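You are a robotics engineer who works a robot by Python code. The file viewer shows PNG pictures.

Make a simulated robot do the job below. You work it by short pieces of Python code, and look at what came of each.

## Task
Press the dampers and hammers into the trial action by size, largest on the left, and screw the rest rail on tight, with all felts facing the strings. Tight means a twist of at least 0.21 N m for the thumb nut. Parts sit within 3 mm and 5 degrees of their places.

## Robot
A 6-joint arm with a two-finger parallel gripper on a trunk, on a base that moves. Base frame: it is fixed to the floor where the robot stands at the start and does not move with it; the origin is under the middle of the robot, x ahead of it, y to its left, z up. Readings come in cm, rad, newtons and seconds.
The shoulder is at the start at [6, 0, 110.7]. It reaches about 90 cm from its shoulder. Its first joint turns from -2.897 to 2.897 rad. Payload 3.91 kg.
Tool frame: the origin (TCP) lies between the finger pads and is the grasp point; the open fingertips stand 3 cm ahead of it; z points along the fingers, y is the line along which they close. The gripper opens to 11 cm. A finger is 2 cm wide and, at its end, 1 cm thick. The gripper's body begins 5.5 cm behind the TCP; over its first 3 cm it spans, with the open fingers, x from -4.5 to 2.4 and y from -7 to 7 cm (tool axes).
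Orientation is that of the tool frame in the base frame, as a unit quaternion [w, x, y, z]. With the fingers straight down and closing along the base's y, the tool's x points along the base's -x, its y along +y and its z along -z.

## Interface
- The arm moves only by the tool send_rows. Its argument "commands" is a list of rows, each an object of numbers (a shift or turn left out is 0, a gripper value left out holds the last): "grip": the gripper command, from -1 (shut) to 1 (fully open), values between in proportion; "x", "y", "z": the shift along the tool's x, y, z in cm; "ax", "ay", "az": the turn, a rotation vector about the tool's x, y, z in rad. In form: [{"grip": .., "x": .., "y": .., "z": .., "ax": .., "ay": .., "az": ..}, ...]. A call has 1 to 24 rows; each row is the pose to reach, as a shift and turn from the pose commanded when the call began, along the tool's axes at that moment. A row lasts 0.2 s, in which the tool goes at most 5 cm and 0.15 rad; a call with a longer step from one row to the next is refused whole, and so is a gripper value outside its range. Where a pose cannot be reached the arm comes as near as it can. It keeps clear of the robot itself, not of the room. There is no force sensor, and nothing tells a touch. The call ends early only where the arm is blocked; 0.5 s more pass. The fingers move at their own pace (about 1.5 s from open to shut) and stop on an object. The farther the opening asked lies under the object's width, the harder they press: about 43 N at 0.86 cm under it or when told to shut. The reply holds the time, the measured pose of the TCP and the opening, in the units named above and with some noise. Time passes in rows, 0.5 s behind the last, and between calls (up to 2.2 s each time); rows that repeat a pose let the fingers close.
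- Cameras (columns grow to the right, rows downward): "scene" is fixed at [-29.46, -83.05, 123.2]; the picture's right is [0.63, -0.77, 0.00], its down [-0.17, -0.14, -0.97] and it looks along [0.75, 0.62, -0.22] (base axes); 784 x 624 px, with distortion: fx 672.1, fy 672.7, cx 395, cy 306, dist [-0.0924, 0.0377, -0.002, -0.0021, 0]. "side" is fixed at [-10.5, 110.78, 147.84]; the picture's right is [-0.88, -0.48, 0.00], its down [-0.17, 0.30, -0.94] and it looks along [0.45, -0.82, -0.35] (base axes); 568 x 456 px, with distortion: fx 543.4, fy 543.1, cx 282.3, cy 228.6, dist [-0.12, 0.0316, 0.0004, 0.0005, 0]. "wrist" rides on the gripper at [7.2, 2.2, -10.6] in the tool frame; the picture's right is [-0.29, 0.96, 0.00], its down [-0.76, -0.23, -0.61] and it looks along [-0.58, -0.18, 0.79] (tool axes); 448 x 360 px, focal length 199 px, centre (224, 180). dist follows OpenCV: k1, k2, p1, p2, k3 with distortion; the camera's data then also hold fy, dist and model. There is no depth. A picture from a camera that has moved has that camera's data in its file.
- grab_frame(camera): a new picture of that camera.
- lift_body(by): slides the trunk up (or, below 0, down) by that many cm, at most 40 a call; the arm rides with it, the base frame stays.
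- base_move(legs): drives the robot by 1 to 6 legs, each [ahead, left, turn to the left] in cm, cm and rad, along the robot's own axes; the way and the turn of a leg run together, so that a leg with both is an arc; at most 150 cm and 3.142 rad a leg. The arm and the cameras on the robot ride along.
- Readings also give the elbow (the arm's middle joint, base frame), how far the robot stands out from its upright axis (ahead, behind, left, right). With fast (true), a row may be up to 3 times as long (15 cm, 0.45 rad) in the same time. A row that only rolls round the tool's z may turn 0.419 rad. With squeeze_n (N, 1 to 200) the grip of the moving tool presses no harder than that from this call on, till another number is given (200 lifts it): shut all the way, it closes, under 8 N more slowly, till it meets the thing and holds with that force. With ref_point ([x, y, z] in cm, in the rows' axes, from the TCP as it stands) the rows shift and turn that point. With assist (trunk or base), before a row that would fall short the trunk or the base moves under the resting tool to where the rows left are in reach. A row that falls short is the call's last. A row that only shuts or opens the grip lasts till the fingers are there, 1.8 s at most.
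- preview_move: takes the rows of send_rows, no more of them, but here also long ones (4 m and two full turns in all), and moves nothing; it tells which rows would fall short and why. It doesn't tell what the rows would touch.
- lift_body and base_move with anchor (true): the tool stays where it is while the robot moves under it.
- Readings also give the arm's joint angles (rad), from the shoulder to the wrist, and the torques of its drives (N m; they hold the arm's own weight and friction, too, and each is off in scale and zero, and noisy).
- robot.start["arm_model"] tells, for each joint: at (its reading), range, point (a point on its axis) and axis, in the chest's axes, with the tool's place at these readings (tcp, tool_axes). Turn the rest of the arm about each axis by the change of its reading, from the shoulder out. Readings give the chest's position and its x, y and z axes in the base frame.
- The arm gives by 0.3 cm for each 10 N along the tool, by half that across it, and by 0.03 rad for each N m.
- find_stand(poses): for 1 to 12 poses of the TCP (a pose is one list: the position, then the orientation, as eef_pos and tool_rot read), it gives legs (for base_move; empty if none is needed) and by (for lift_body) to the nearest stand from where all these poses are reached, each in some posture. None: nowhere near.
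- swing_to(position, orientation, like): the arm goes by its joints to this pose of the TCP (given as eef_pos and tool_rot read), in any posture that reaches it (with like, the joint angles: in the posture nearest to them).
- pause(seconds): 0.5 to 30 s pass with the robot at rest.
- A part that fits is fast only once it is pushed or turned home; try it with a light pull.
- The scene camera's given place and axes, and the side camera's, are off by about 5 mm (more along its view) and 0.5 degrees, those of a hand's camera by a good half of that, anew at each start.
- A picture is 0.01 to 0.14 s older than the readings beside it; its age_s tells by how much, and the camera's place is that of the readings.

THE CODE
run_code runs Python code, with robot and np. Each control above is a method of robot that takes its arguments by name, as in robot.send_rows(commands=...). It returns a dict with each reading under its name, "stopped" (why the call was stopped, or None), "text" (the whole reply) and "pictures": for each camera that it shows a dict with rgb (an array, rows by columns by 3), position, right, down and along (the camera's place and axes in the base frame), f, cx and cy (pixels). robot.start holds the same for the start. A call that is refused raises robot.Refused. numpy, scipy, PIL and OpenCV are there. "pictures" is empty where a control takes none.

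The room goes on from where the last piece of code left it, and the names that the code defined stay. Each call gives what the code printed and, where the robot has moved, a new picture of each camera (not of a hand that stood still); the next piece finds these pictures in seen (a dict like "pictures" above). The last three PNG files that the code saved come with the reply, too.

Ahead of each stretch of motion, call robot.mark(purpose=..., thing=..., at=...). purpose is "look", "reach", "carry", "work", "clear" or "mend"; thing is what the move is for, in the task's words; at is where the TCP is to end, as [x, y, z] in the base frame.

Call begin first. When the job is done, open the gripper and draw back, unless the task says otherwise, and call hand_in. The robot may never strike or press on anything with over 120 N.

Request:
begin()

```text
The code runs in /workdir/runs/start0.
t: 0.0
eef_pos: [-6.41, -38.69, 116.21]
tool_rot: [0.0, 0.0, 1.0, 0.0]
finger_gap: 10.99
joint angles: [1.88, 0.311, 0.0, 1.457, 0.0, 1.374, -1.88]
joint torques: [0.64, -18.06, -0.53, -10.95, -0.08, 0.1, 0.14]
elbow: [3.26, -7.88, 146.33]
trunk travel left (down, up): [-54.7, 4.3]
robot x, y, heading: [0.03, -0.05, -0.001]
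stands out: [29.6, 29.6, 29.6, 45.8]
chest position: [-0.09, 0.0, 110.74]
chest axes: [[1.0, 0.0, 0.0005], [0.0, 1.0, 0.0003], [-0.0005, -0.0003, 1.0]]
at 0 s; pictures: scene, wrist, side
```

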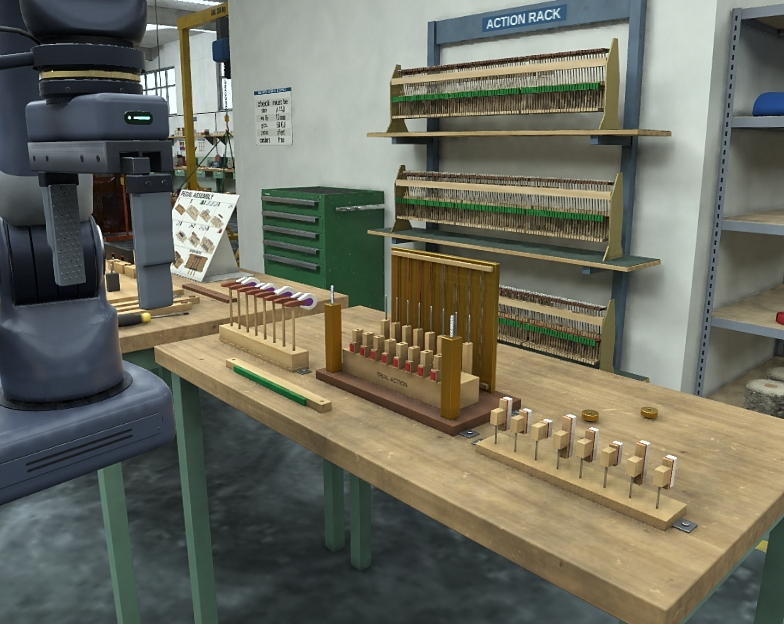

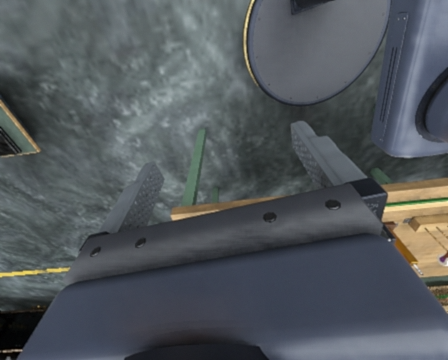

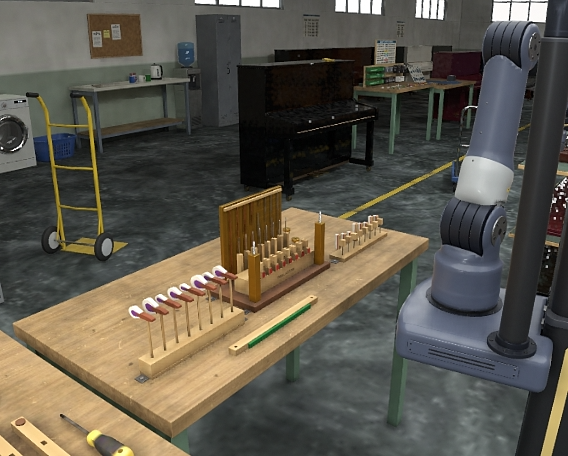

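```python
from PIL import Image
import cv2, json
S=robot.start
print(S.keys())
for k,v in S.items():
    if k!='pictures': print(k, v)
for c,p in S['pictures'].items():
    print(c,{k:(v if k!='rgb' else v.shape) for k,v in p.items()})
def crop(img,box,s,name):
    x0,y0,x1,y1=box
    im=Image.fromarray(img[y0:y1,x0:x1]).resize((int((x1-x0)*s),int((y1-y0)*s)),Image.BICUBIC); im.save(name)
sc=S['pictures']['scene']['rgb']; sd=S['pictures']['side']['rgb']
crop(sc,(300,230,540,450),5,'a.png')
crop(sc,(460,370,710,545),5,'b.png')
crop(sc,(200,260,350,420),7,'c.png')
```

```text
dict_keys(['stopped', 'text', 't', 'eef_pos', 'tool_rot', 'finger_gap', 'joint angles', 'joint torques', 'elbow', 'trunk travel left (down, up)', 'robot x, y, heading', 'stands out', 'chest position', 'chest axes', 'pictures', 'arm_model'])
stopped None
text t: 0.0
eef_pos: [-6.41, -38.69, 116.21]
tool_rot: [0.0, 0.0, 1.0, 0.0]
finger_gap: 10.99
joint angles: [1.88, 0.311, 0.0, 1.457, 0.0, 1.374, -1.88]
joint torques: [0.64, -18.06, -0.53, -10.95, -0.08, 0.1, 0.14]
elbow: [3.26, -7.88, 146.33]
trunk travel left (down, up): [-54.7, 4.3]
robot x, y, heading: [0.03, -0.05, -0.001]
stands out: [29.6, 29.6, 29.6, 45.8]
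chest position: [-0.09, 0.0, 110.74]
chest axes: [[1.0, 0.0, 0.0005], [0.0, 1.0, 0.0003], [-0.0005, -0.0003, 1.0]]
t 0.0
eef_pos [-6.41, -38.69, 116.21]
tool_rot [0.0, 0.0, 1.0, 0.0]
finger_gap 10.99
joint angles [1.88, 0.311, 0.0, 1.457, 0.0, 1.374, -1.88]
joint torques [0.64, -18.06, -0.53, -10.95, -0.08, 0.1, 0.14]
elbow [3.26, -7.88, 146.33]
trunk travel left (down, up) [-54.7, 4.3]
robot x, y, heading [0.03, -0.05, -0.001]
stands out [29.6, 29.6, 29.6, 45.8]
chest position [-0.09, 0.0, 110.74]
chest axes [[1.0, 0.0, 0.0005], [0.0, 1.0, 0.0003], [-0.0005, -0.0003, 1.0]]
arm_model {'at': [1.87989, 0.31119, 0.0, 1.45665, 0.0, 1.37375, -1.88007], 'range': [[-2.86234, 2.86234], [-1.46608, 2.05949], [0.0, 0.0], [0.03491, 2.6529], [-2.86234, 2.86234], [-2.00713, 2.00713], [-3.00197, 3.00197]], 'point': [[6.05, 0.03, -16.55], [6.06, 0.04, 0.01], [5.05, -3.15, 10.41], [3.55, -7.85, 35.59], [0.52, -17.34, 30.54], [-6.3, -38.68, 26.08], [-6.3, -38.69, 19.08]], 'axis': [[-0.0005, -0.0003, -1.0], [0.9526, -0.3043, -0.0004], [0.0, 0.0, 0.0], [0.9526, -0.3043, -0.0004], [-0.2985, -0.9342, -0.1953], [0.9526, -0.3043, -0.0004], [-0.0005, -0.0004, -1.0]], 'slides': [False, False, False, False, False, False, False], 'tcp': [-6.31, -38.69, 5.58], 'tool_axes': [[-1.0, -0.0002, 0.0005], [-0.0002, 1.0, -0.0004], [-0.0005, -0.0004, -1.0]]}
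scene {'position': array([-29.46, -83.05, 123.2 ]), 'right': array([ 0.6341, -0.7732,  0.    ]), 'down': array([-0.1735, -0.1423, -0.9745]), 'along': array([ 0.7535,  0.618 , -0.2244]), 'f': 672.1, 'cx': 395.0, 'cy': 306.0, 'fy': 672.7, 'dist': array([-0.0924,  0.0377, -0.002 , -0.0021,  0.    ]), 'model': 'radial', 'age_s': 0.023, 'rgb': (624, 784, 3)}
wrist {'position': array([-13.58, -36.44, 126.96]), 'right': array([2.892e-01, 9.572e-01, 6.000e-04]), 'down': array([ 0.7591, -0.2297,  0.609 ]), 'along': array([ 0.5832, -0.1757, -0.7932]), 'f': 199.0, 'cx': 224.0, 'cy': 180.0, 'age_s': 0.039, 'rgb': (360, 448, 3)}
side {'position': array([-10.5 , 110.78, 147.84]), 'right': array([-0.8766, -0.4812,  0.    ]), 'down': array([-0.1661,  0.3026, -0.9385]), 'along': array([ 0.4516, -0.8227, -0.3452]), 'f': 543.4, 'cx': 282.3, 'cy': 228.6, 'fy': 543.1, 'dist': array([-0.12  ,  0.0316,  0.0004,  0.0005,  0.    ]), 'model': 'radial', 'age_s': 0.021, 'rgb': (456, 568, 3)}
at 0 s; pictures: a.png, b.png, c.png
```

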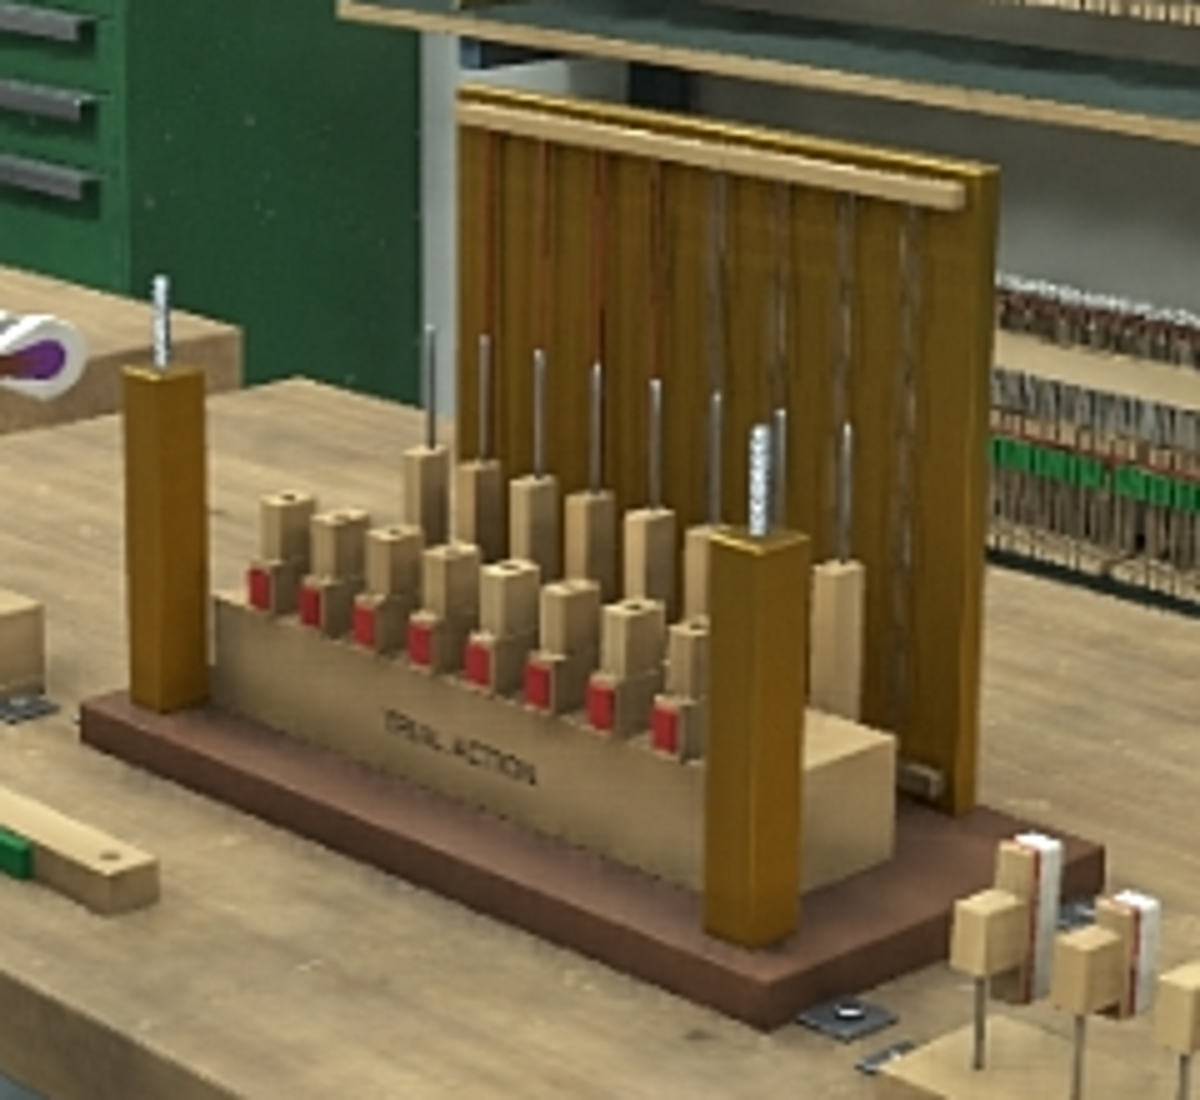

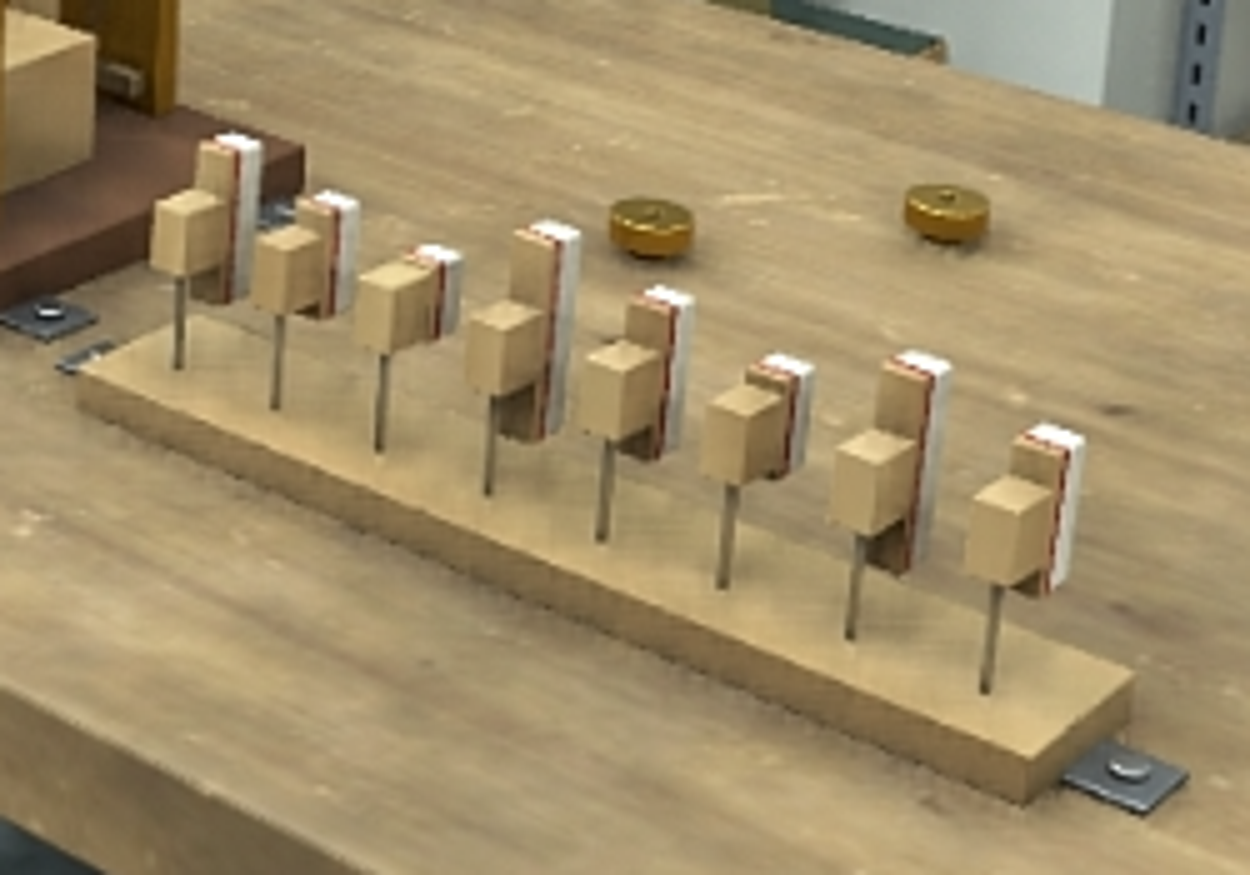

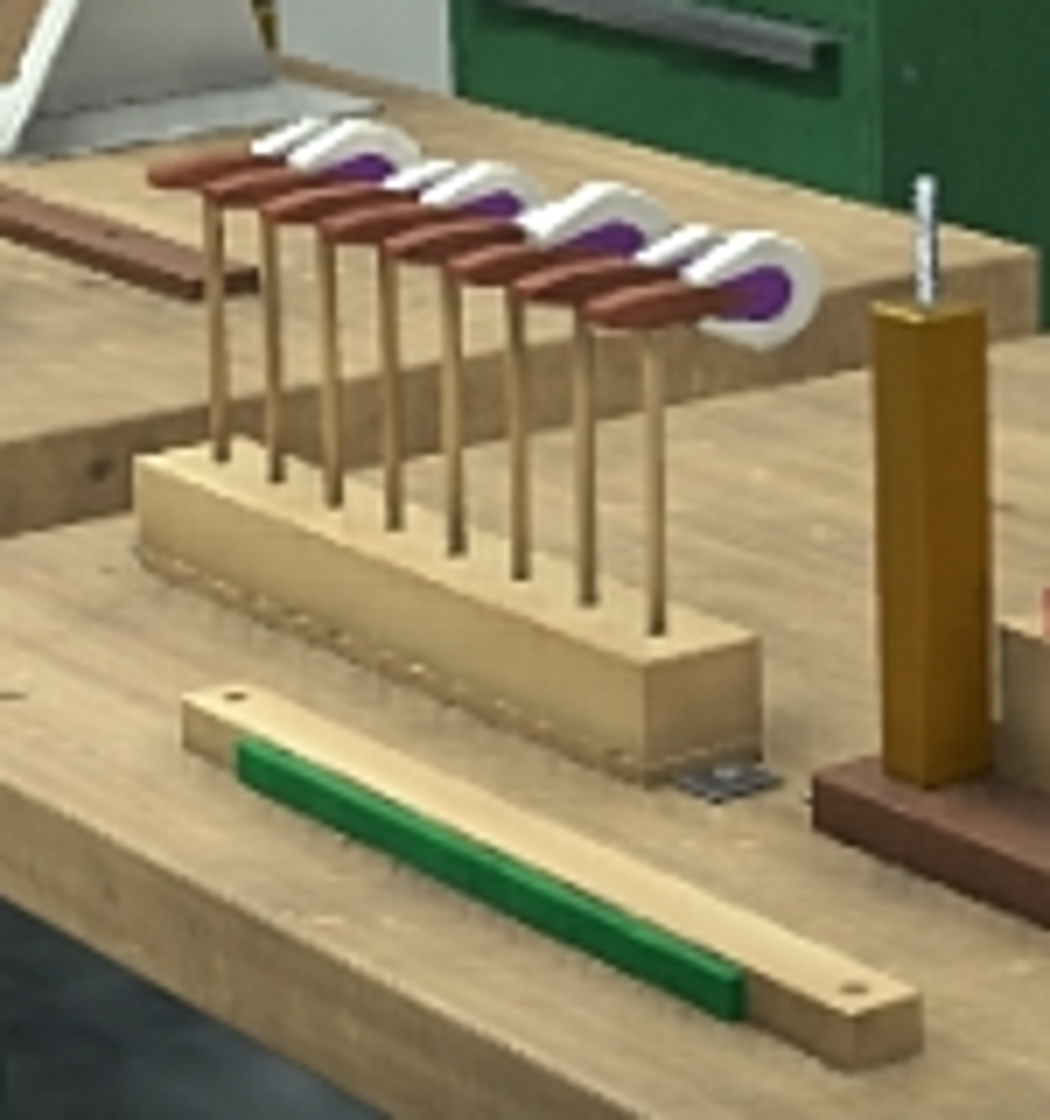

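```python
import time
def avg(cam,n=12):
    acc=None
    for i in range(n):
        r=robot.grab_frame(camera=cam)
        p=r['pictures'][cam]
        a=p['rgb'].astype(np.float32)
        acc=a if acc is None else acc+a
    p=dict(p); p['rgb']=np.clip(acc/n+0.5,0,255).astype(np.uint8); p['f32']=acc/n
    return p,r
t0=time.time()
SC0,r=avg('scene'); print(r['text'], time.time()-t0)
SD0,r=avg('side'); print(r['text'])
print(np.abs(SC0['f32']-sc).mean(), np.abs(SD0['f32']-sd).mean())
crop(SD0['rgb'],(205,175,400,320),6,'a.png')
crop(SD0['rgb'],(115,250,330,395),6,'b.png')
crop(SC0['rgb'],(300,230,540,450),5,'c.png')
```

```text
taken 6.991808652877808
taken
0.6447462 2.6940308
at 0 s; pictures: a.png, b.png, c.png
```

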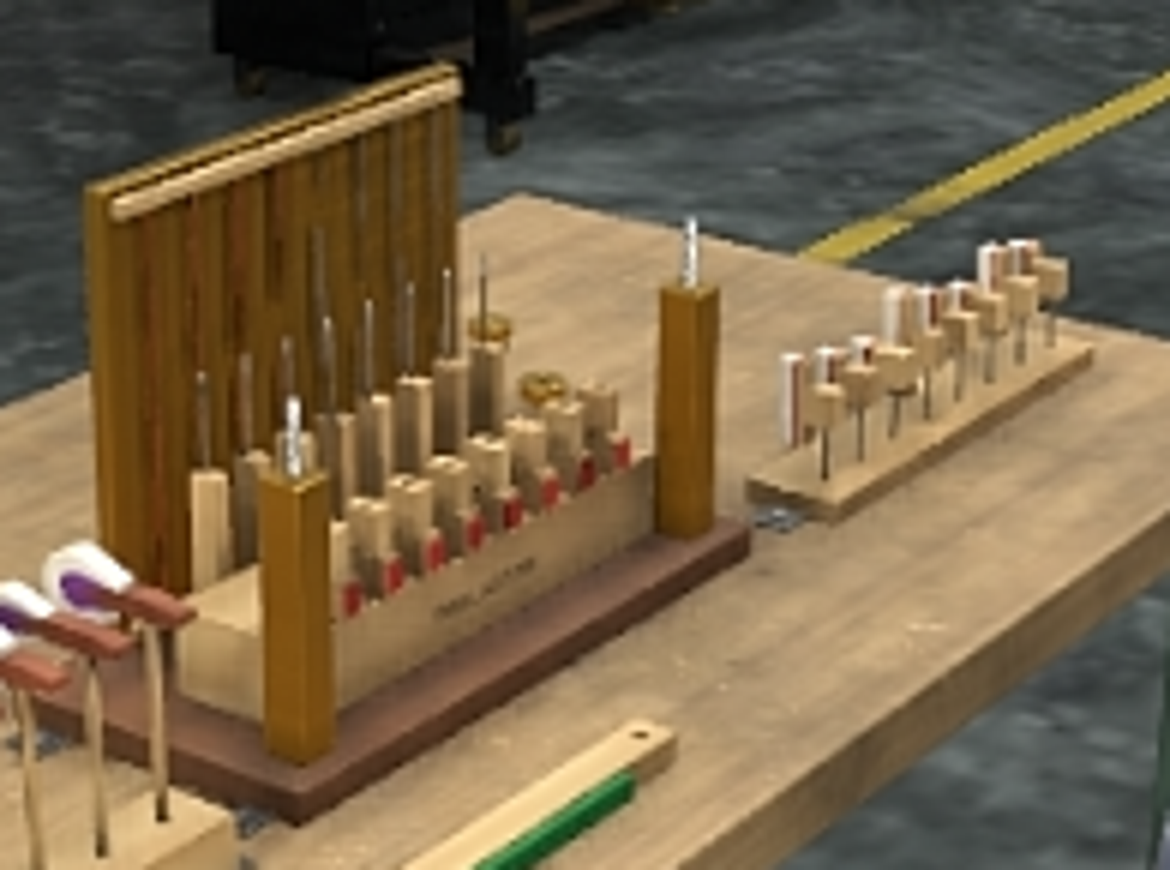

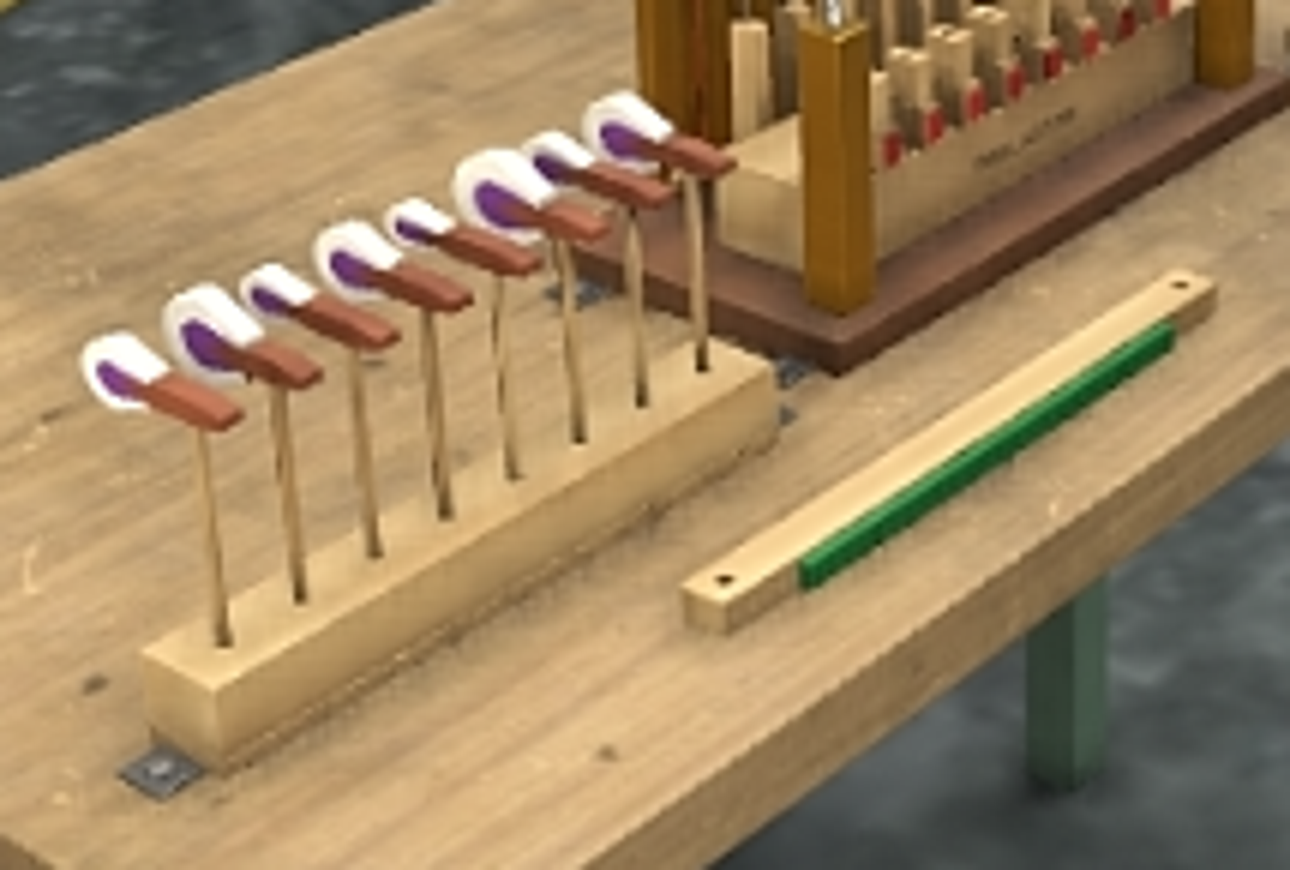

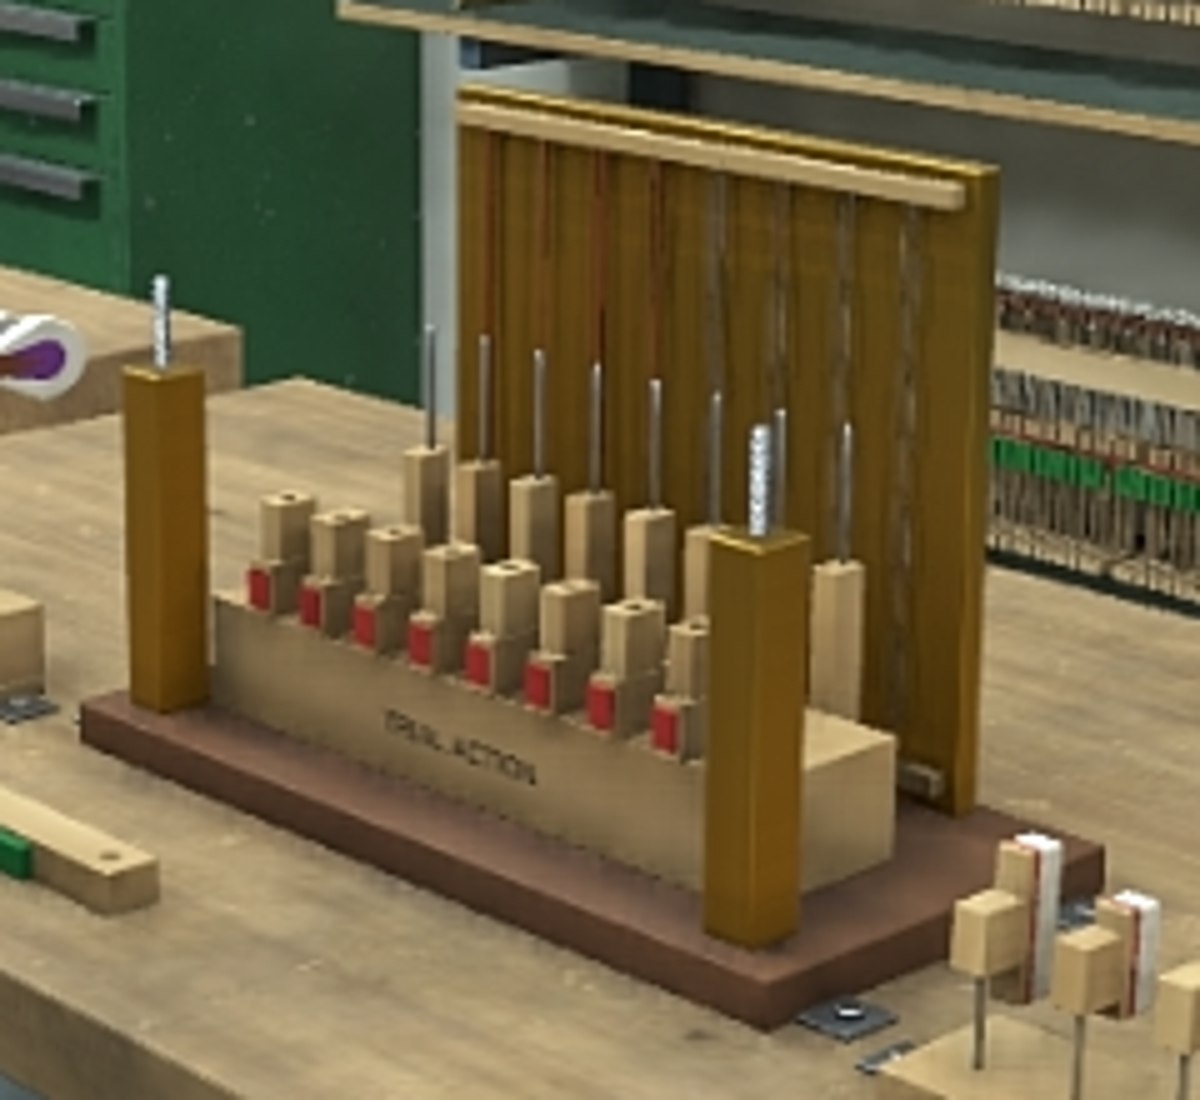

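```python
from scipy.spatial.transform import Rotation as Rot
from scipy.optimize import least_squares
np.set_printoptions(precision=3,suppress=True,linewidth=160)
class Cam:
    def __init__(s,p):
        s.C=np.array(p['position'],float)
        R=np.array([p['right'],p['down'],p['along']],float)
        U,_,Vt=np.linalg.svd(R); s.R=U@Vt
        s.fx=p['f']; s.fy=p.get('fy',p['f']); s.cx=p['cx']; s.cy=p['cy']
        s.d=np.array(p.get('dist',np.zeros(5)),float)
    def copy(s):
        import copy; return copy.deepcopy(s)
    def proj(s,P):
        P=np.asarray(P,float); q=(P-s.C)@s.R.T
        x=q[...,0]/q[...,2]; y=q[...,1]/q[...,2]; r2=x*x+y*y
        k1,k2,p1,p2,k3=s.d; f=1+k1*r2+k2*r2*r2+k3*r2**3
        xd=x*f+2*p1*x*y+p2*(r2+2*x*x); yd=y*f+p1*(r2+2*y*y)+2*p2*x*y
        return np.stack([s.fx*xd+s.cx,s.fy*yd+s.cy],-1)
    def ray(s,uv):
        K=np.array([[s.fx,0,s.cx],[0,s.fy,s.cy],[0,0,1]])
        n=cv2.undistortPointsIter(np.array(uv,float).reshape(-1,1,2),K,s.d,None,None,(3,50,1e-10)).reshape(-1,2)
        d=np.c_[n,np.ones(len(n))]@s.R; d/=np.linalg.norm(d,axis=1)[:,None]
        return d[0] if np.ndim(uv)==1 else d
    def onplane(s,uv,val,ax=2):
        d=s.ray(uv); t=(val-s.C[ax])/d[...,ax]
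        return s.C+d*np.asarray(t)[...,None]
def tri(obs):
    A=np.zeros((3,3)); b=np.zeros(3)
    for c,uv in obs:
        d=c.ray(uv); M=np.eye(3)-np.outer(d,d); A+=M; b+=M@c.C
    P=np.linalg.solve(A,b)
    return P,[c.proj(P)-np.array(uv) for c,uv in obs]
cs=Cam(SC0); cd=Cam(SD0)
def px(box,s,x,y): return (box[0]+x/s-0.5, box[1]+y/s-0.5)
A=lambda x,y:px((300,230),5,x,y); B=lambda x,y:px((460,370),5,x,y); C=lambda x,y:px((200,260),7,x,y)
a=lambda x,y:px((205,175),6,x,y); b=lambda x,y:px((115,250),6,x,y)
pts={'studL top':(A(161,277),a(293,397)),'studL base':(A(162,368),a(294,477)),'studR top':(A(760,425),a(691,217)),'studR base':(A(759,537),a(690,288)),
'wire1 top':(A(431,325),a(202,371)),'wire8 top':(A(848,422),a(484,254)),'wire1 base':(A(430,450),a(207,472)),'wire8 base':(A(843,563),a(484,342)),
'base FL top':(A(80,708),a(298,793)),'base FR top':(A(768,985),a(750,527)),
'plate TL':(A(460,88),a(105,192)),'plate TR':(A(980,170),a(458,66)),
'railholeL':(C(235,696),b(725,580)),'railholeR':(C(854,989),b(1180,286)),
'ham1 base':(C(221,461),b(224,646)),'ham8 base':(C(657,634),b(703,371)),
'damp1 base':(B(179,369),a(826,479)),'damp8 base':(B(986,694),a(1051,347)),
'nut1':(B(652,212),a(543,381)),'nut2':(B(947,196),a(490,322)),
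'butt7':(A(634,606),a(563,405)),'butt3':(A(395,531),a(408,481)),'ham8 tail':(C(588,312),b(732,162)),
}
for k,(u,v) in pts.items():
    P,e=tri([(cs,u),(cd,v)]); print(k,P,e[0],e[1])
```

```text
studL top [56.988  3.254 98.624] [-1.255  3.025] [-0.677 -2.315]
studL base [56.989  3.367 95.11 ] [-1.475  3.305] [-0.819 -2.533]
studR top [ 52.626 -26.61   98.503] [-1.275  3.277] [-0.465 -1.771]
studR base [ 52.628 -26.61   94.901] [-1.521  3.647] [-0.587 -1.975]
wire1 top [65.437 -2.66  96.228] [-1.161  2.933] [-0.585 -2.147]
wire8 top [ 62.389 -23.417  96.113] [-1.498  3.908] [-0.575 -2.283]
wire1 base [65.347 -2.64  91.366] [-1.258  2.913] [-0.663 -2.132]
wire8 base [ 62.368 -23.411  91.342] [-1.317  3.178] [-0.546 -1.857]
base FL top [55.227  6.41  81.814] [-1.337  2.355] [-0.828 -1.846]
base FR top [ 50.102 -29.008  81.651] [-1.695  3.3  ] [-0.74  -1.712]
plate TL [ 69.152  -1.035 104.608] [-1.097  3.372] [-0.498 -2.531]
plate TR [ 65.441 -26.428 104.575] [-1.217  3.833] [-0.363 -2.185]
railholeL [49.321 24.295 81.946] [-1.851  2.8  ] [-1.354 -2.685]
railholeR [44.949 -5.579 81.698] [-1.766  2.914] [-0.975 -1.932]
ham1 base [60.392 39.312 84.145] [-1.691  2.826] [-1.402 -3.256]
ham8 base [56.787 14.346 84.007] [-1.591  2.833] [-1.05  -2.443]
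damp1 base [ 49.3   -37.048  81.45 ] [-1.67  3.34] [-0.673 -1.578]
damp8 base [ 45.522 -62.038  81.313] [-1.797  3.898] [-0.555 -1.355]
nut1 [ 69.198 -42.997  81.404] [-1.602  3.732] [-0.589 -1.85 ]
nut2 [ 76.537 -50.263  81.387] [-1.588  3.88 ] [-0.528 -1.863]
butt7 [ 55.904 -19.42   90.58 ] [-1.462  3.269] [-0.649 -1.942]
butt3 [57.672 -7.472 90.678] [-1.38   3.005] [-0.701 -2.045]
ham8 tail [54.87  14.46  93.794] [-1.3    2.658] [-0.832 -2.299]
at 0 s; pictures: none, as the robot has not moved
```

```python
crop(SC0['rgb'],(0,60,220,340),4.5,'a.png')
W0,r=avg('wrist',6)
crop(W0['rgb'],(0,0,448,360),2.8,'b.png')
crop(SD0['rgb'],(330,150,568,456),4,'c.png')
for k,(u,v) in {'table FL':((155,347),(172,424)),'table FR':((668,614),(428,238))}.items():
    print(k,tri([(cs,u),(cd,v)]))
print(cs.onplane((155,347),80),cs.onplane((668,614),80),cd.onplane((172,424),80),cd.onplane((428,238),80))
print(robot.preview_move.__doc__, [m for m in dir(robot) if not m.startswith('_')])
```

```text
table FL (array([46.868, 49.926, 80.006]), [array([-2.409,  3.041]), array([-2.225, -4.051])])
table FR (array([ 29.772, -68.821,  79.512]), [array([-1.117,  2.269]), array([-0.334, -0.608])])
[48.557 51.7   80.   ] [ 29.512 -68.958  80.   ] [45.788 50.601 80.   ] [ 29.228 -67.009  80.   ]
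None ['Refused', 'start']
at 0 s; pictures: a.png, b.png, c.png
```

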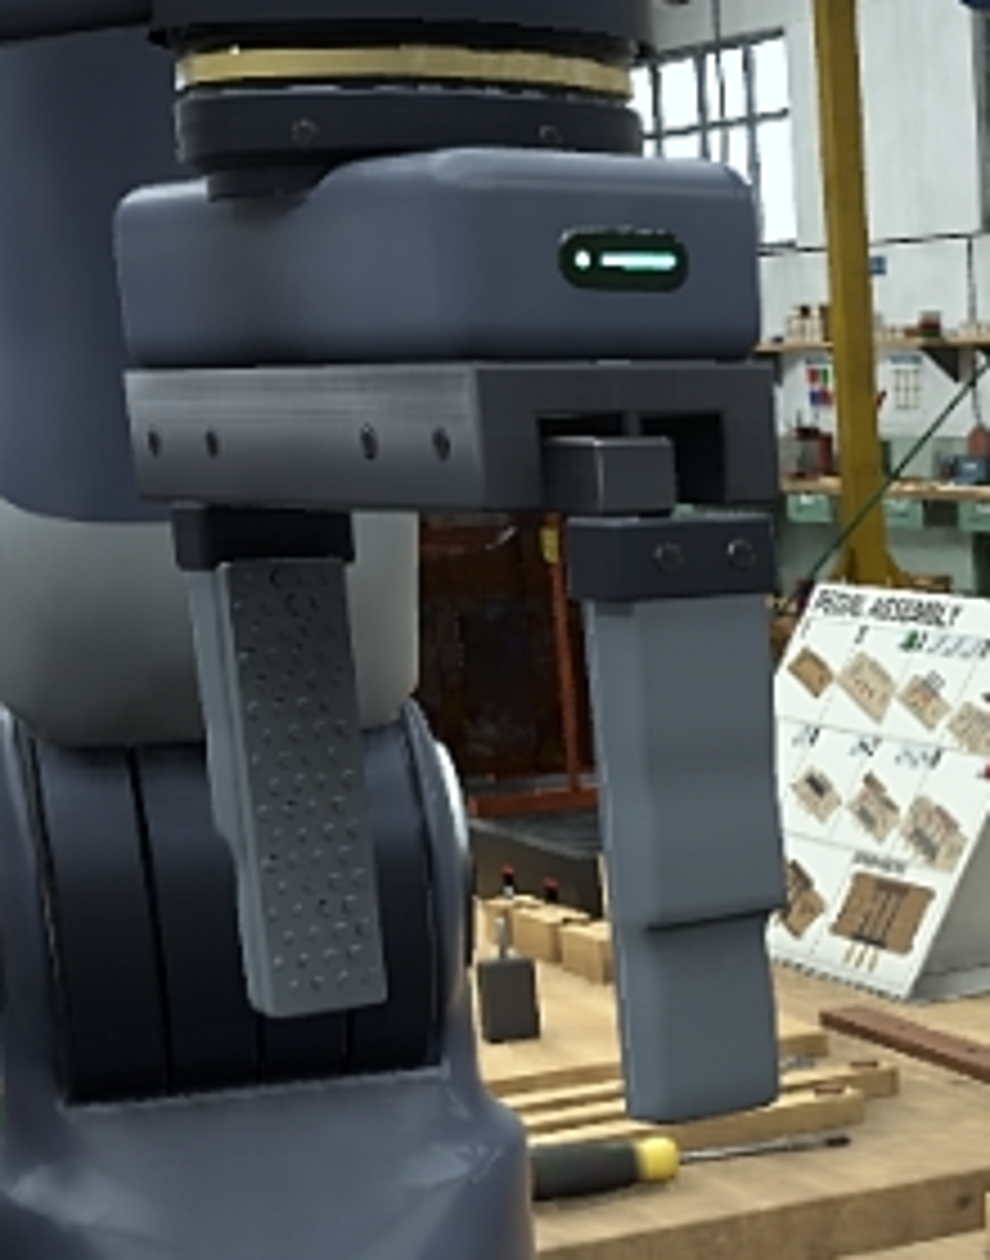

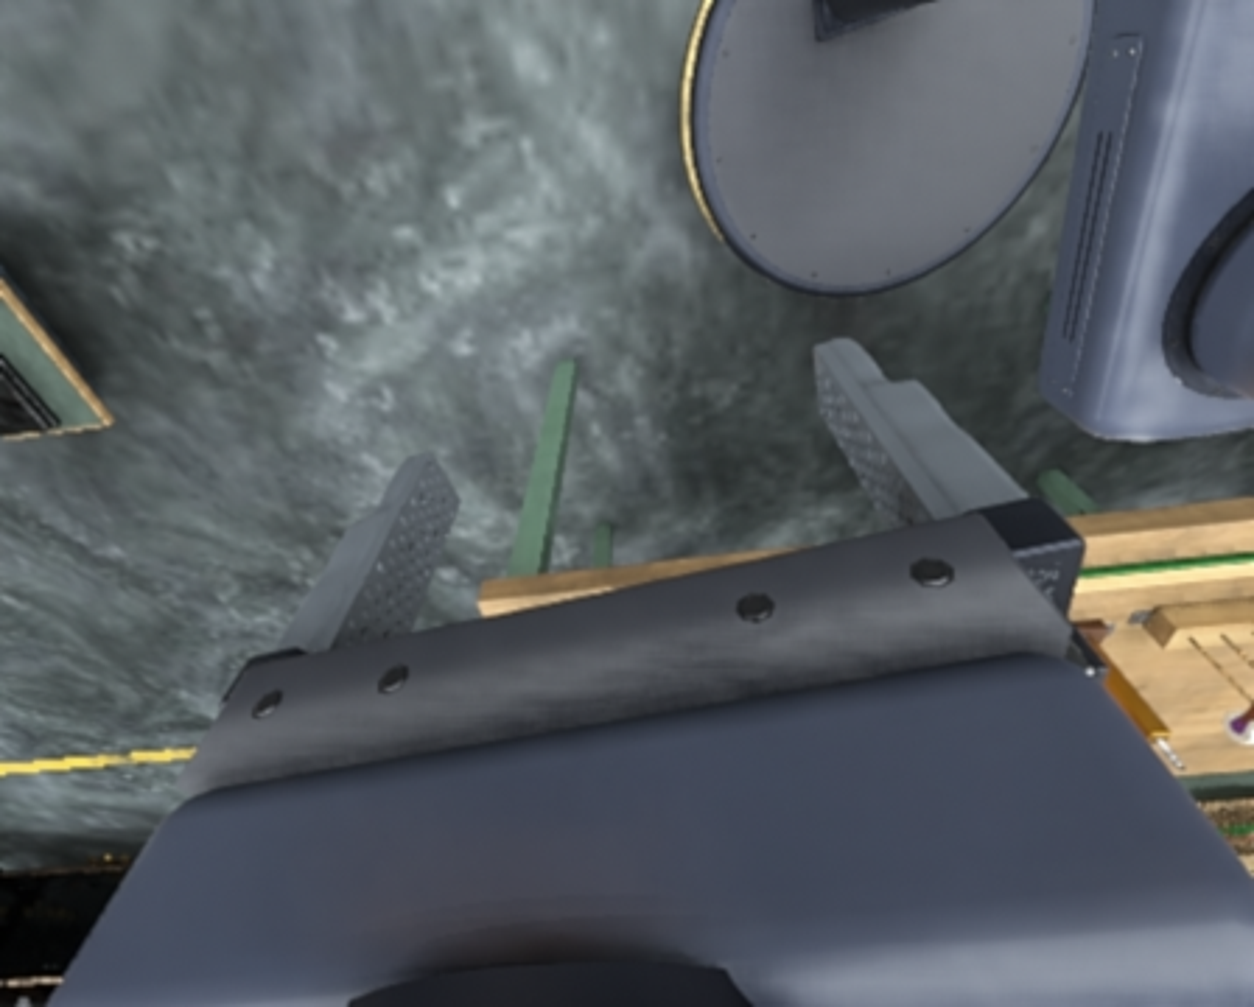

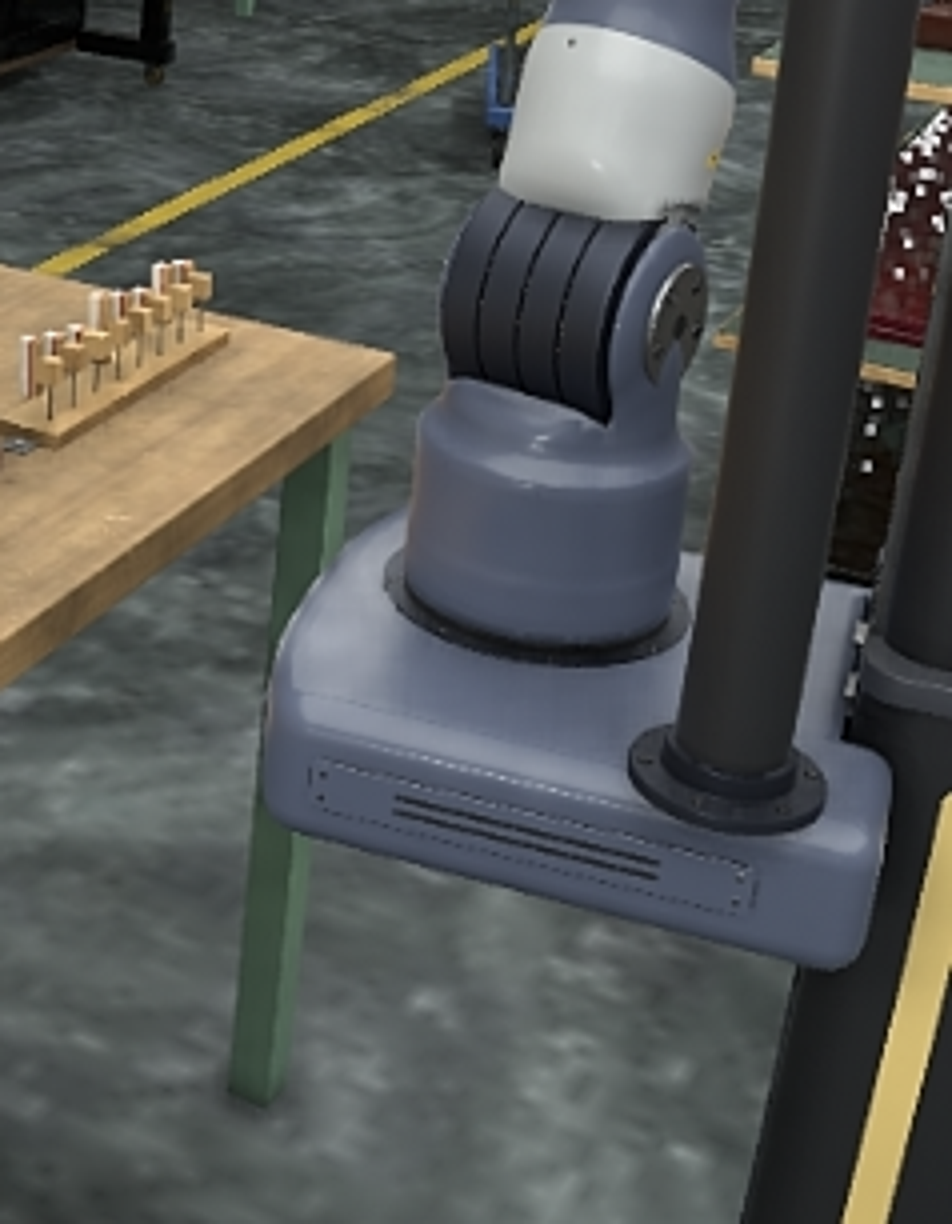

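```python
AM=S['arm_model']
def fk_chest(q):
    T=np.eye(4); pts=[]
    for i in range(7):
        ax=np.array(AM['axis'][i]); p=np.array(AM['point'][i])
        pts.append(T[:3,:3]@p+T[:3,3])
        if np.linalg.norm(ax)<.5: continue
        R=Rot.from_rotvec(ax/np.linalg.norm(ax)*(q[i]-AM['at'][i])).as_matrix()
        M=np.eye(4); M[:3,:3]=R; M[:3,3]=p-R@p; T=T@M
    return T[:3,:3]@np.array(AM['tcp'])+T[:3,3], T[:3,:3]@np.array(AM['tool_axes']).T, np.array(pts)
def Rz(a): return Rot.from_rotvec([0,0,a]).as_matrix()
def Ry(a): return Rot.from_rotvec([0,a,0]).as_matrix()
def Rx(a): return Rot.from_rotvec([a,0,0]).as_matrix()
def ik(P,R,stand,q0=None):
    x,y,h,z=stand
    Pc=Rz(-h)@(np.array(P)-[x,y,z]); Rc=Rz(-h)@R
    idx=[0,1,3,4,5,6]
    if q0 is None:
        a=-np.arctan2(Pc[1],Pc[0]-6); q0=np.array([a,.5,0,1.3,0,1.2,-a])
    def f(v):
        q=np.zeros(7); q[idx]=v; p,r,_=fk_chest(q)
        return np.r_[p-Pc,20*Rot.from_matrix(r@Rc.T).as_rotvec()]
    lo=np.array([AM['range'][i][0] for i in idx]); hi=np.array([AM['range'][i][1] for i in idx])
    s=least_squares(f,np.clip(np.array(q0)[idx],lo+1e-3,hi-1e-3),bounds=(lo,hi))
    q=np.zeros(7); q[idx]=s.x
    return q,np.linalg.norm(s.fun)
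YAW=np.radians(-8.33); O=np.array([54.8,-11.65,0])
T2B=lambda p:Rz(YAW)@np.array(p,float)+O
B2T=lambda p:(np.array(p,float)-O)@Rz(YAW)
R0=np.diag([-1.,1,-1])
def Rtool(tilt,yaw=0,Y=None): return Rz((YAW if Y is None else Y)+yaw)@Ry(-tilt)@R0
print(Rtool(np.radians(20)))
P3={k:tri([(cs,u),(cd,v)])[0] for k,(u,v) in pts.items()}
for k,v in P3.items(): print(k,B2T(v))
print('edge',B2T([46.868,49.926,80]),B2T([29.77,-68.8,80]), 'robot',B2T([0,0,0]))
t=np.radians(22)
tg={'D1':([-2.8,-26,88],t,0),'D8':([-2.8,-51.2,88],t,0),'W1':([8.2,10.5,98],t,0),'W8':([8.2,-10.5,98],t,0),'H1':([-2.8,51.2,96],t,0),'H1up':([-2.8,51.2,108],t,0),'B1':([1,10.5,106],t,0),'B5':([1,-1.5,106],t,0),
'rail':([-10.6,19.7,83.3],0,np.pi/2),'rail2':([0,0,98],0,0),'nut1':([18.8,-29,83.3],0,0),'nut2':([27.1,-35,83.3],0,0),'stud':([0,15,101],0,0)}
for su,sv,sz in [(-38,-4,100),(-44,0,100),(-44,0,92),(-48,0,96)]:
    b_=T2B([su,sv,0]); st=(b_[0],b_[1],YAW,sz); print('stand',su,sv,sz,b_)
    for k,(p,tl,yw) in tg.items():
        q,e=ik(T2B(p),Rtool(tl,yw),st); print('  ',k,q,round(e,2))
```

```text
[[-0.93   0.145  0.338]
 [ 0.136  0.989 -0.05 ]
 [-0.342  0.    -0.94 ]]
studL top [ 0.006 15.063 98.624]
studL base [-0.009 15.176 95.11 ]
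studR top [  0.016 -15.118  98.503]
studR base [  0.018 -15.117  94.901]
wire1 top [ 9.223 10.436 96.228]
wire8 top [  9.214 -10.543  96.113]
wire1 base [ 9.131 10.443 91.366]
wire8 base [  9.192 -10.54   91.342]
base FL top [-2.194 17.931 81.814]
base FR top [ -2.134 -17.856  81.651]
plate TL [ 12.662  12.582 104.608]
plate TR [ 12.67  -13.08  104.575]
railholeL [-10.629  34.772  81.946]
railholeR [-10.626   4.58   81.698]
ham1 base [-1.85  51.235 84.145]
ham8 base [-1.8   26.01  84.007]
damp1 base [ -1.763 -25.927  81.45 ]
damp8 base [ -1.88  -51.201  81.313]
nut1 [ 18.787 -28.93   81.404]
nut2 [ 27.101 -35.056  81.387]
butt7 [ 2.218 -7.528 90.58 ]
butt3 [ 2.237  4.55  90.678]
ham8 tail [-3.713 25.844 93.794]
edge [-16.769  59.777  80.   ] [-16.486 -60.173  80.   ] robot [-55.91    3.588   0.   ]
stand -38 -4 100 [ 16.621 -10.103   0.   ]
   D1 [ 0.799  0.402  0.     2.042  0.597  0.498 -1.299] 0.0
   D8 [ 1.144  0.824  0.     1.29   0.446  0.913 -1.4  ] 0.0
   W1 [-0.419  0.288  0.     1.782 -0.23   0.73   0.565] 0.0
   W8 [ 0.199  0.228  0.     1.856  0.118  0.683 -0.277] 0.0
   H1 [-1.2    0.909  0.     0.865 -0.378  1.245  1.3  ] 0.0
   H1up [-1.2    0.853  0.     0.604 -0.357  1.541  1.185] 0.0
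   B1 [-0.52   0.01   0.     1.817 -0.225  0.989  0.613] 0.0
   B5 [-0.097 -0.098  0.     1.91  -0.044  0.948  0.116] 0.0
   rail [-0.837  0.514  0.     2.025 -0.     0.603 -0.734] 0.0
   rail2 [-0.123  0.18   0.     1.86   0.     1.102  0.123] 0.0
   nut1 [ 0.458  0.983  0.     1.093  0.001  1.066 -0.459] 0.0
   nut2 [ 0.484  1.294  0.     0.459  0.     1.389 -0.484] 0.0
   stud [-0.536  0.265  0.     1.658 -0.     1.218  0.536] 0.0
stand -44 0 100 [11.264 -5.276  0.   ]
   D1 [ 0.759  0.539  0.     1.813  0.505  0.563 -1.159] 0.0
   D8 [ 1.079  0.973  0.     1.001  0.4    1.016 -1.265] 0.0
   W1 [-0.265  0.393  0.     1.643 -0.146  0.739  0.355] 0.0
   W8 [ 0.268  0.394  0.     1.642  0.148  0.739 -0.359] 0.0
   H1 [-1.078  0.875  0.     0.926 -0.366  1.176  1.192] 0.0
   H1up [-1.078  0.811  0.     0.678 -0.338  1.47   1.082] 0.0
   B1 [-0.323  0.116  0.     1.713 -0.146  0.951  0.386] 0.0
   B5 [ 0.05   0.071  0.     1.759  0.024  0.928 -0.06 ] 0.0
   rail [-0.624  0.544  0.     1.966 -0.     0.631 -0.947] 0.0
   rail2 [ 0.001  0.325  0.     1.684  0.     1.133 -0.001] 0.0
   nut1 [ 0.473  1.181  0.     0.69   0.     1.27  -0.473] 0.0
   nut2 [ 0.494  1.502  0.     0.035  0.     1.502 -0.494] 2.86
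   stud [-0.375  0.357  0.     1.541  0.     1.243  0.375] 0.0
stand -44 0 92 [11.264 -5.276  0.   ]
   D1 [ 0.759  0.378  0.     1.737  0.377  0.778 -0.996] 0.0
   D8 [ 1.079  0.878  0.     0.922  0.366  1.178 -1.192] 0.0
   W1 [-0.265  0.298  0.     1.505 -0.119  0.97   0.315] 0.0
   W8 [ 0.268  0.299  0.     1.504  0.121  0.97  -0.317] 0.0
   H1 [-1.078  0.819  0.     0.781 -0.344  1.364  1.12 ] 0.0
   H1up [-1.078  0.855  0.     0.361 -0.341  1.727  0.991] 0.0
   B1 [-0.323  0.066  0.     1.52  -0.128  1.192  0.348] 0.0
   B5 [ 0.05   0.02   0.     1.564  0.02   1.174 -0.054] 0.0
   rail [-0.624  0.344  0.     1.907 -0.     0.89  -0.947] 0.0
   rail2 [ 0.001  0.236  0.     1.534  0.     1.371 -0.001] 0.0
   nut1 [ 0.473  1.09   0.     0.621  0.     1.43  -0.473] 0.0
   nut2 [ 0.494  1.392  0.     0.035  0.     1.591 -0.494] 3.45
   stud [-0.375  0.292  0.     1.375  0.     1.474  0.375] 0.0
stand -48 0 96 [ 7.306 -4.696  0.   ]
   D1 [ 0.691  0.517  0.     1.68   0.39   0.68  -0.964] 0.0
   D8 [ 1.02   0.978  0.     0.861  0.363  1.121 -1.149] 0.0
   W1 [-0.241  0.437  0.     1.448 -0.116  0.886  0.298] 0.0
   W8 [ 0.243  0.438  0.     1.447  0.117  0.886 -0.301] 0.0
   H1 [-1.02   0.906  0.     0.747 -0.338  1.295  1.081] 0.0
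   H1up [-1.02   0.91   0.     0.383 -0.326  1.636  0.963] 0.0
   B1 [-0.288  0.187  0.     1.513 -0.121  1.075  0.326] 0.0
   B5 [ 0.044  0.147  0.     1.557  0.019  1.054 -0.05 ] 0.0
   rail [-0.56   0.504  0.     1.836 -0.     0.801 -1.01 ] 0.0
   rail2 [ 0.001  0.376  0.     1.484  0.     1.281 -0.001] 0.0
   nut1 [ 0.446  1.281  0.     0.363  0.     1.497 -0.446] 0.0
   nut2 [ 0.47   1.453  0.     0.035  0.     1.455 -0.47 ] 5.54
   stud [-0.343  0.417  0.     1.334  0.     1.39   0.343] 0.0
at 0 s; pictures: none, as the robot has not moved
```

```python
for z in (86,88,90,92,94.2):
    print(z,'scene',cs.onplane((173,440),z),cs.onplane((168,390),z),cs.onplane((135,368),z),'side',cd.onplane((398,352),z),cd.onplane((399,315),z),cd.onplane((425,283),z))
cw=Cam(W0)
for z in (86,90,94.2): print(z,cw.onplane((375,145),z),cw.onplane((405,157),z),cw.onplane((447,152),z))
for z in (20,30,35): print(z,cw.onplane((300,105),z),cw.onplane((244,40),z),cw.onplane((388,20),z))
print(B2T(cs.C),B2T(cd.C))
```

```text
86 scene [15.264 -8.204 86.   ] [25.674  9.372 86.   ] [28.162 23.87  86.   ] side [14.281 16.305 86.   ] [18.84   1.205 86.   ] [ 17.965 -18.459  86.   ]
88 scene [ 12.86  -12.228  88.   ] [22.71   4.403 88.   ] [25.064 18.122 88.   ] side [13.48  19.361 88.   ] [17.891  4.749 88.   ] [ 17.044 -14.279  88.   ]
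90 scene [ 10.455 -16.252  90.   ] [19.746 -0.566 90.   ] [21.966 12.373 90.   ] side [12.678 22.416 90.   ] [16.942  8.293 90.   ] [ 16.123 -10.099  90.   ]
92 scene [  8.051 -20.276  92.   ] [16.781 -5.535 92.   ] [18.868  6.625 92.   ] side [11.877 25.472 92.   ] [15.993 11.837 92.   ] [15.203 -5.92  92.   ]
94.2 scene [  5.406 -24.703  94.2  ] [ 13.521 -11.001  94.2  ] [15.46   0.302 94.2  ] side [10.995 28.833 94.2  ] [14.95  15.735 94.2  ] [14.19  -1.322 94.2  ]
86 [16.877 -9.533 86.   ] [22.419 -2.194 86.   ] [23.754  6.907 86.   ]
90 [ 13.903 -12.161  90.   ] [18.903 -5.538 90.   ] [20.108  2.674 90.   ]
94.2 [ 10.78 -14.92  94.2 ] [15.212 -9.049 94.2  ] [16.28  -1.771 94.2  ]
20 [29.048 -7.517 20.   ] [ -6.737 -29.248  20.   ] [ 4.03  30.115 20.   ]
30 [ 25.063 -10.221  30.   ] [ -7.377 -29.92   30.   ] [ 2.384 23.893 30.   ]
35 [ 23.07  -11.573  35.   ] [ -7.697 -30.257  35.   ] [ 1.561 20.781 35.   ]
[-73.027 -82.854 123.2  ] [-82.348 111.678 147.84 ]
at 0 s; pictures: none, as the robot has not moved
```

```python
for i in range(3):
    r=robot.grab_frame(camera='wrist'); p=r['pictures']['wrist']; print(list(r.keys()),p['position'],p['along'],p['right'],p['age_s'])
b_=T2B([-39,-5,0]); th=YAW
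M=np.array([[np.sin(th)/th,-(1-np.cos(th))/th],[(1-np.cos(th))/th,np.sin(th)/th]])
leg=np.linalg.solve(M,b_[:2]-[0.03,-0.05]); print(b_,leg)
robot.mark(purpose='reach',thing='largest damper',at=[float(v) for v in T2B([-2.8,-36.7,89])])
r=robot.base_move(legs=[[float(leg[0]),float(leg[1]),float(th)]]); print(r['text'])
r=robot.lift_body(by=-9.5); print(r['text'])
LAST=r
```

```text
['stopped', 'text', 'taken', 'pictures'] [-13.58 -36.44 126.96] [ 0.583 -0.176 -0.793] [0.289 0.957 0.001] 0.039
['stopped', 'text', 'taken', 'pictures'] [-13.58 -36.44 126.96] [ 0.583 -0.176 -0.793] [0.289 0.957 0.001] 0.039
['stopped', 'text', 'taken', 'pictures'] [-13.58 -36.44 126.96] [ 0.583 -0.176 -0.793] [0.289 0.957 0.001] 0.039
[ 15.487 -10.947   0.   ] [16.222 -9.754]
t: 1.8
eef_pos: [3.5, -48.24, 116.25]
tool_rot: [0.002, 0.073, 0.997, -0.001]
finger_gap: 10.99
joint angles: [1.88, 0.312, 0.0, 1.456, 0.0, 1.374, -1.88]
joint torques: [0.42, -17.62, -0.95, -10.9, -0.08, 0.15, 0.15]
elbow: [17.58, -19.0, 146.29]
trunk travel left (down, up): [-54.7, 4.3]
robot x, y, heading: [15.46, -10.97, -0.146]
stands out: [29.6, 29.6, 29.6, 45.8]
chest position: [15.37, -10.84, 110.8]
chest axes: [[0.9893, -0.1459, 0.0004], [0.1459, 0.9893, 0.0004], [-0.0005, -0.0003, 1.0]]
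t: 3.5
eef_pos: [3.52, -48.19, 106.81]
tool_rot: [0.002, 0.073, 0.997, -0.001]
finger_gap: 10.99
joint angles: [1.88, 0.311, 0.0, 1.456, 0.0, 1.375, -1.88]
joint torques: [0.58, -17.29, -0.6, -10.79, -0.07, 0.05, 0.14]
elbow: [17.83, -18.93, 137.0]
trunk travel left (down, up): [-45.2, 13.8]
robot x, y, heading: [15.46, -10.97, -0.146]
stands out: [29.6, 29.6, 29.6, 45.7]
chest position: [15.23, -10.94, 101.23]
chest axes: [[0.9893, -0.1458, 0.0005], [0.1458, 0.9893, 0.0003], [-0.0006, -0.0002, 1.0]]
at 4 s; pictures: scene, wrist, side
```

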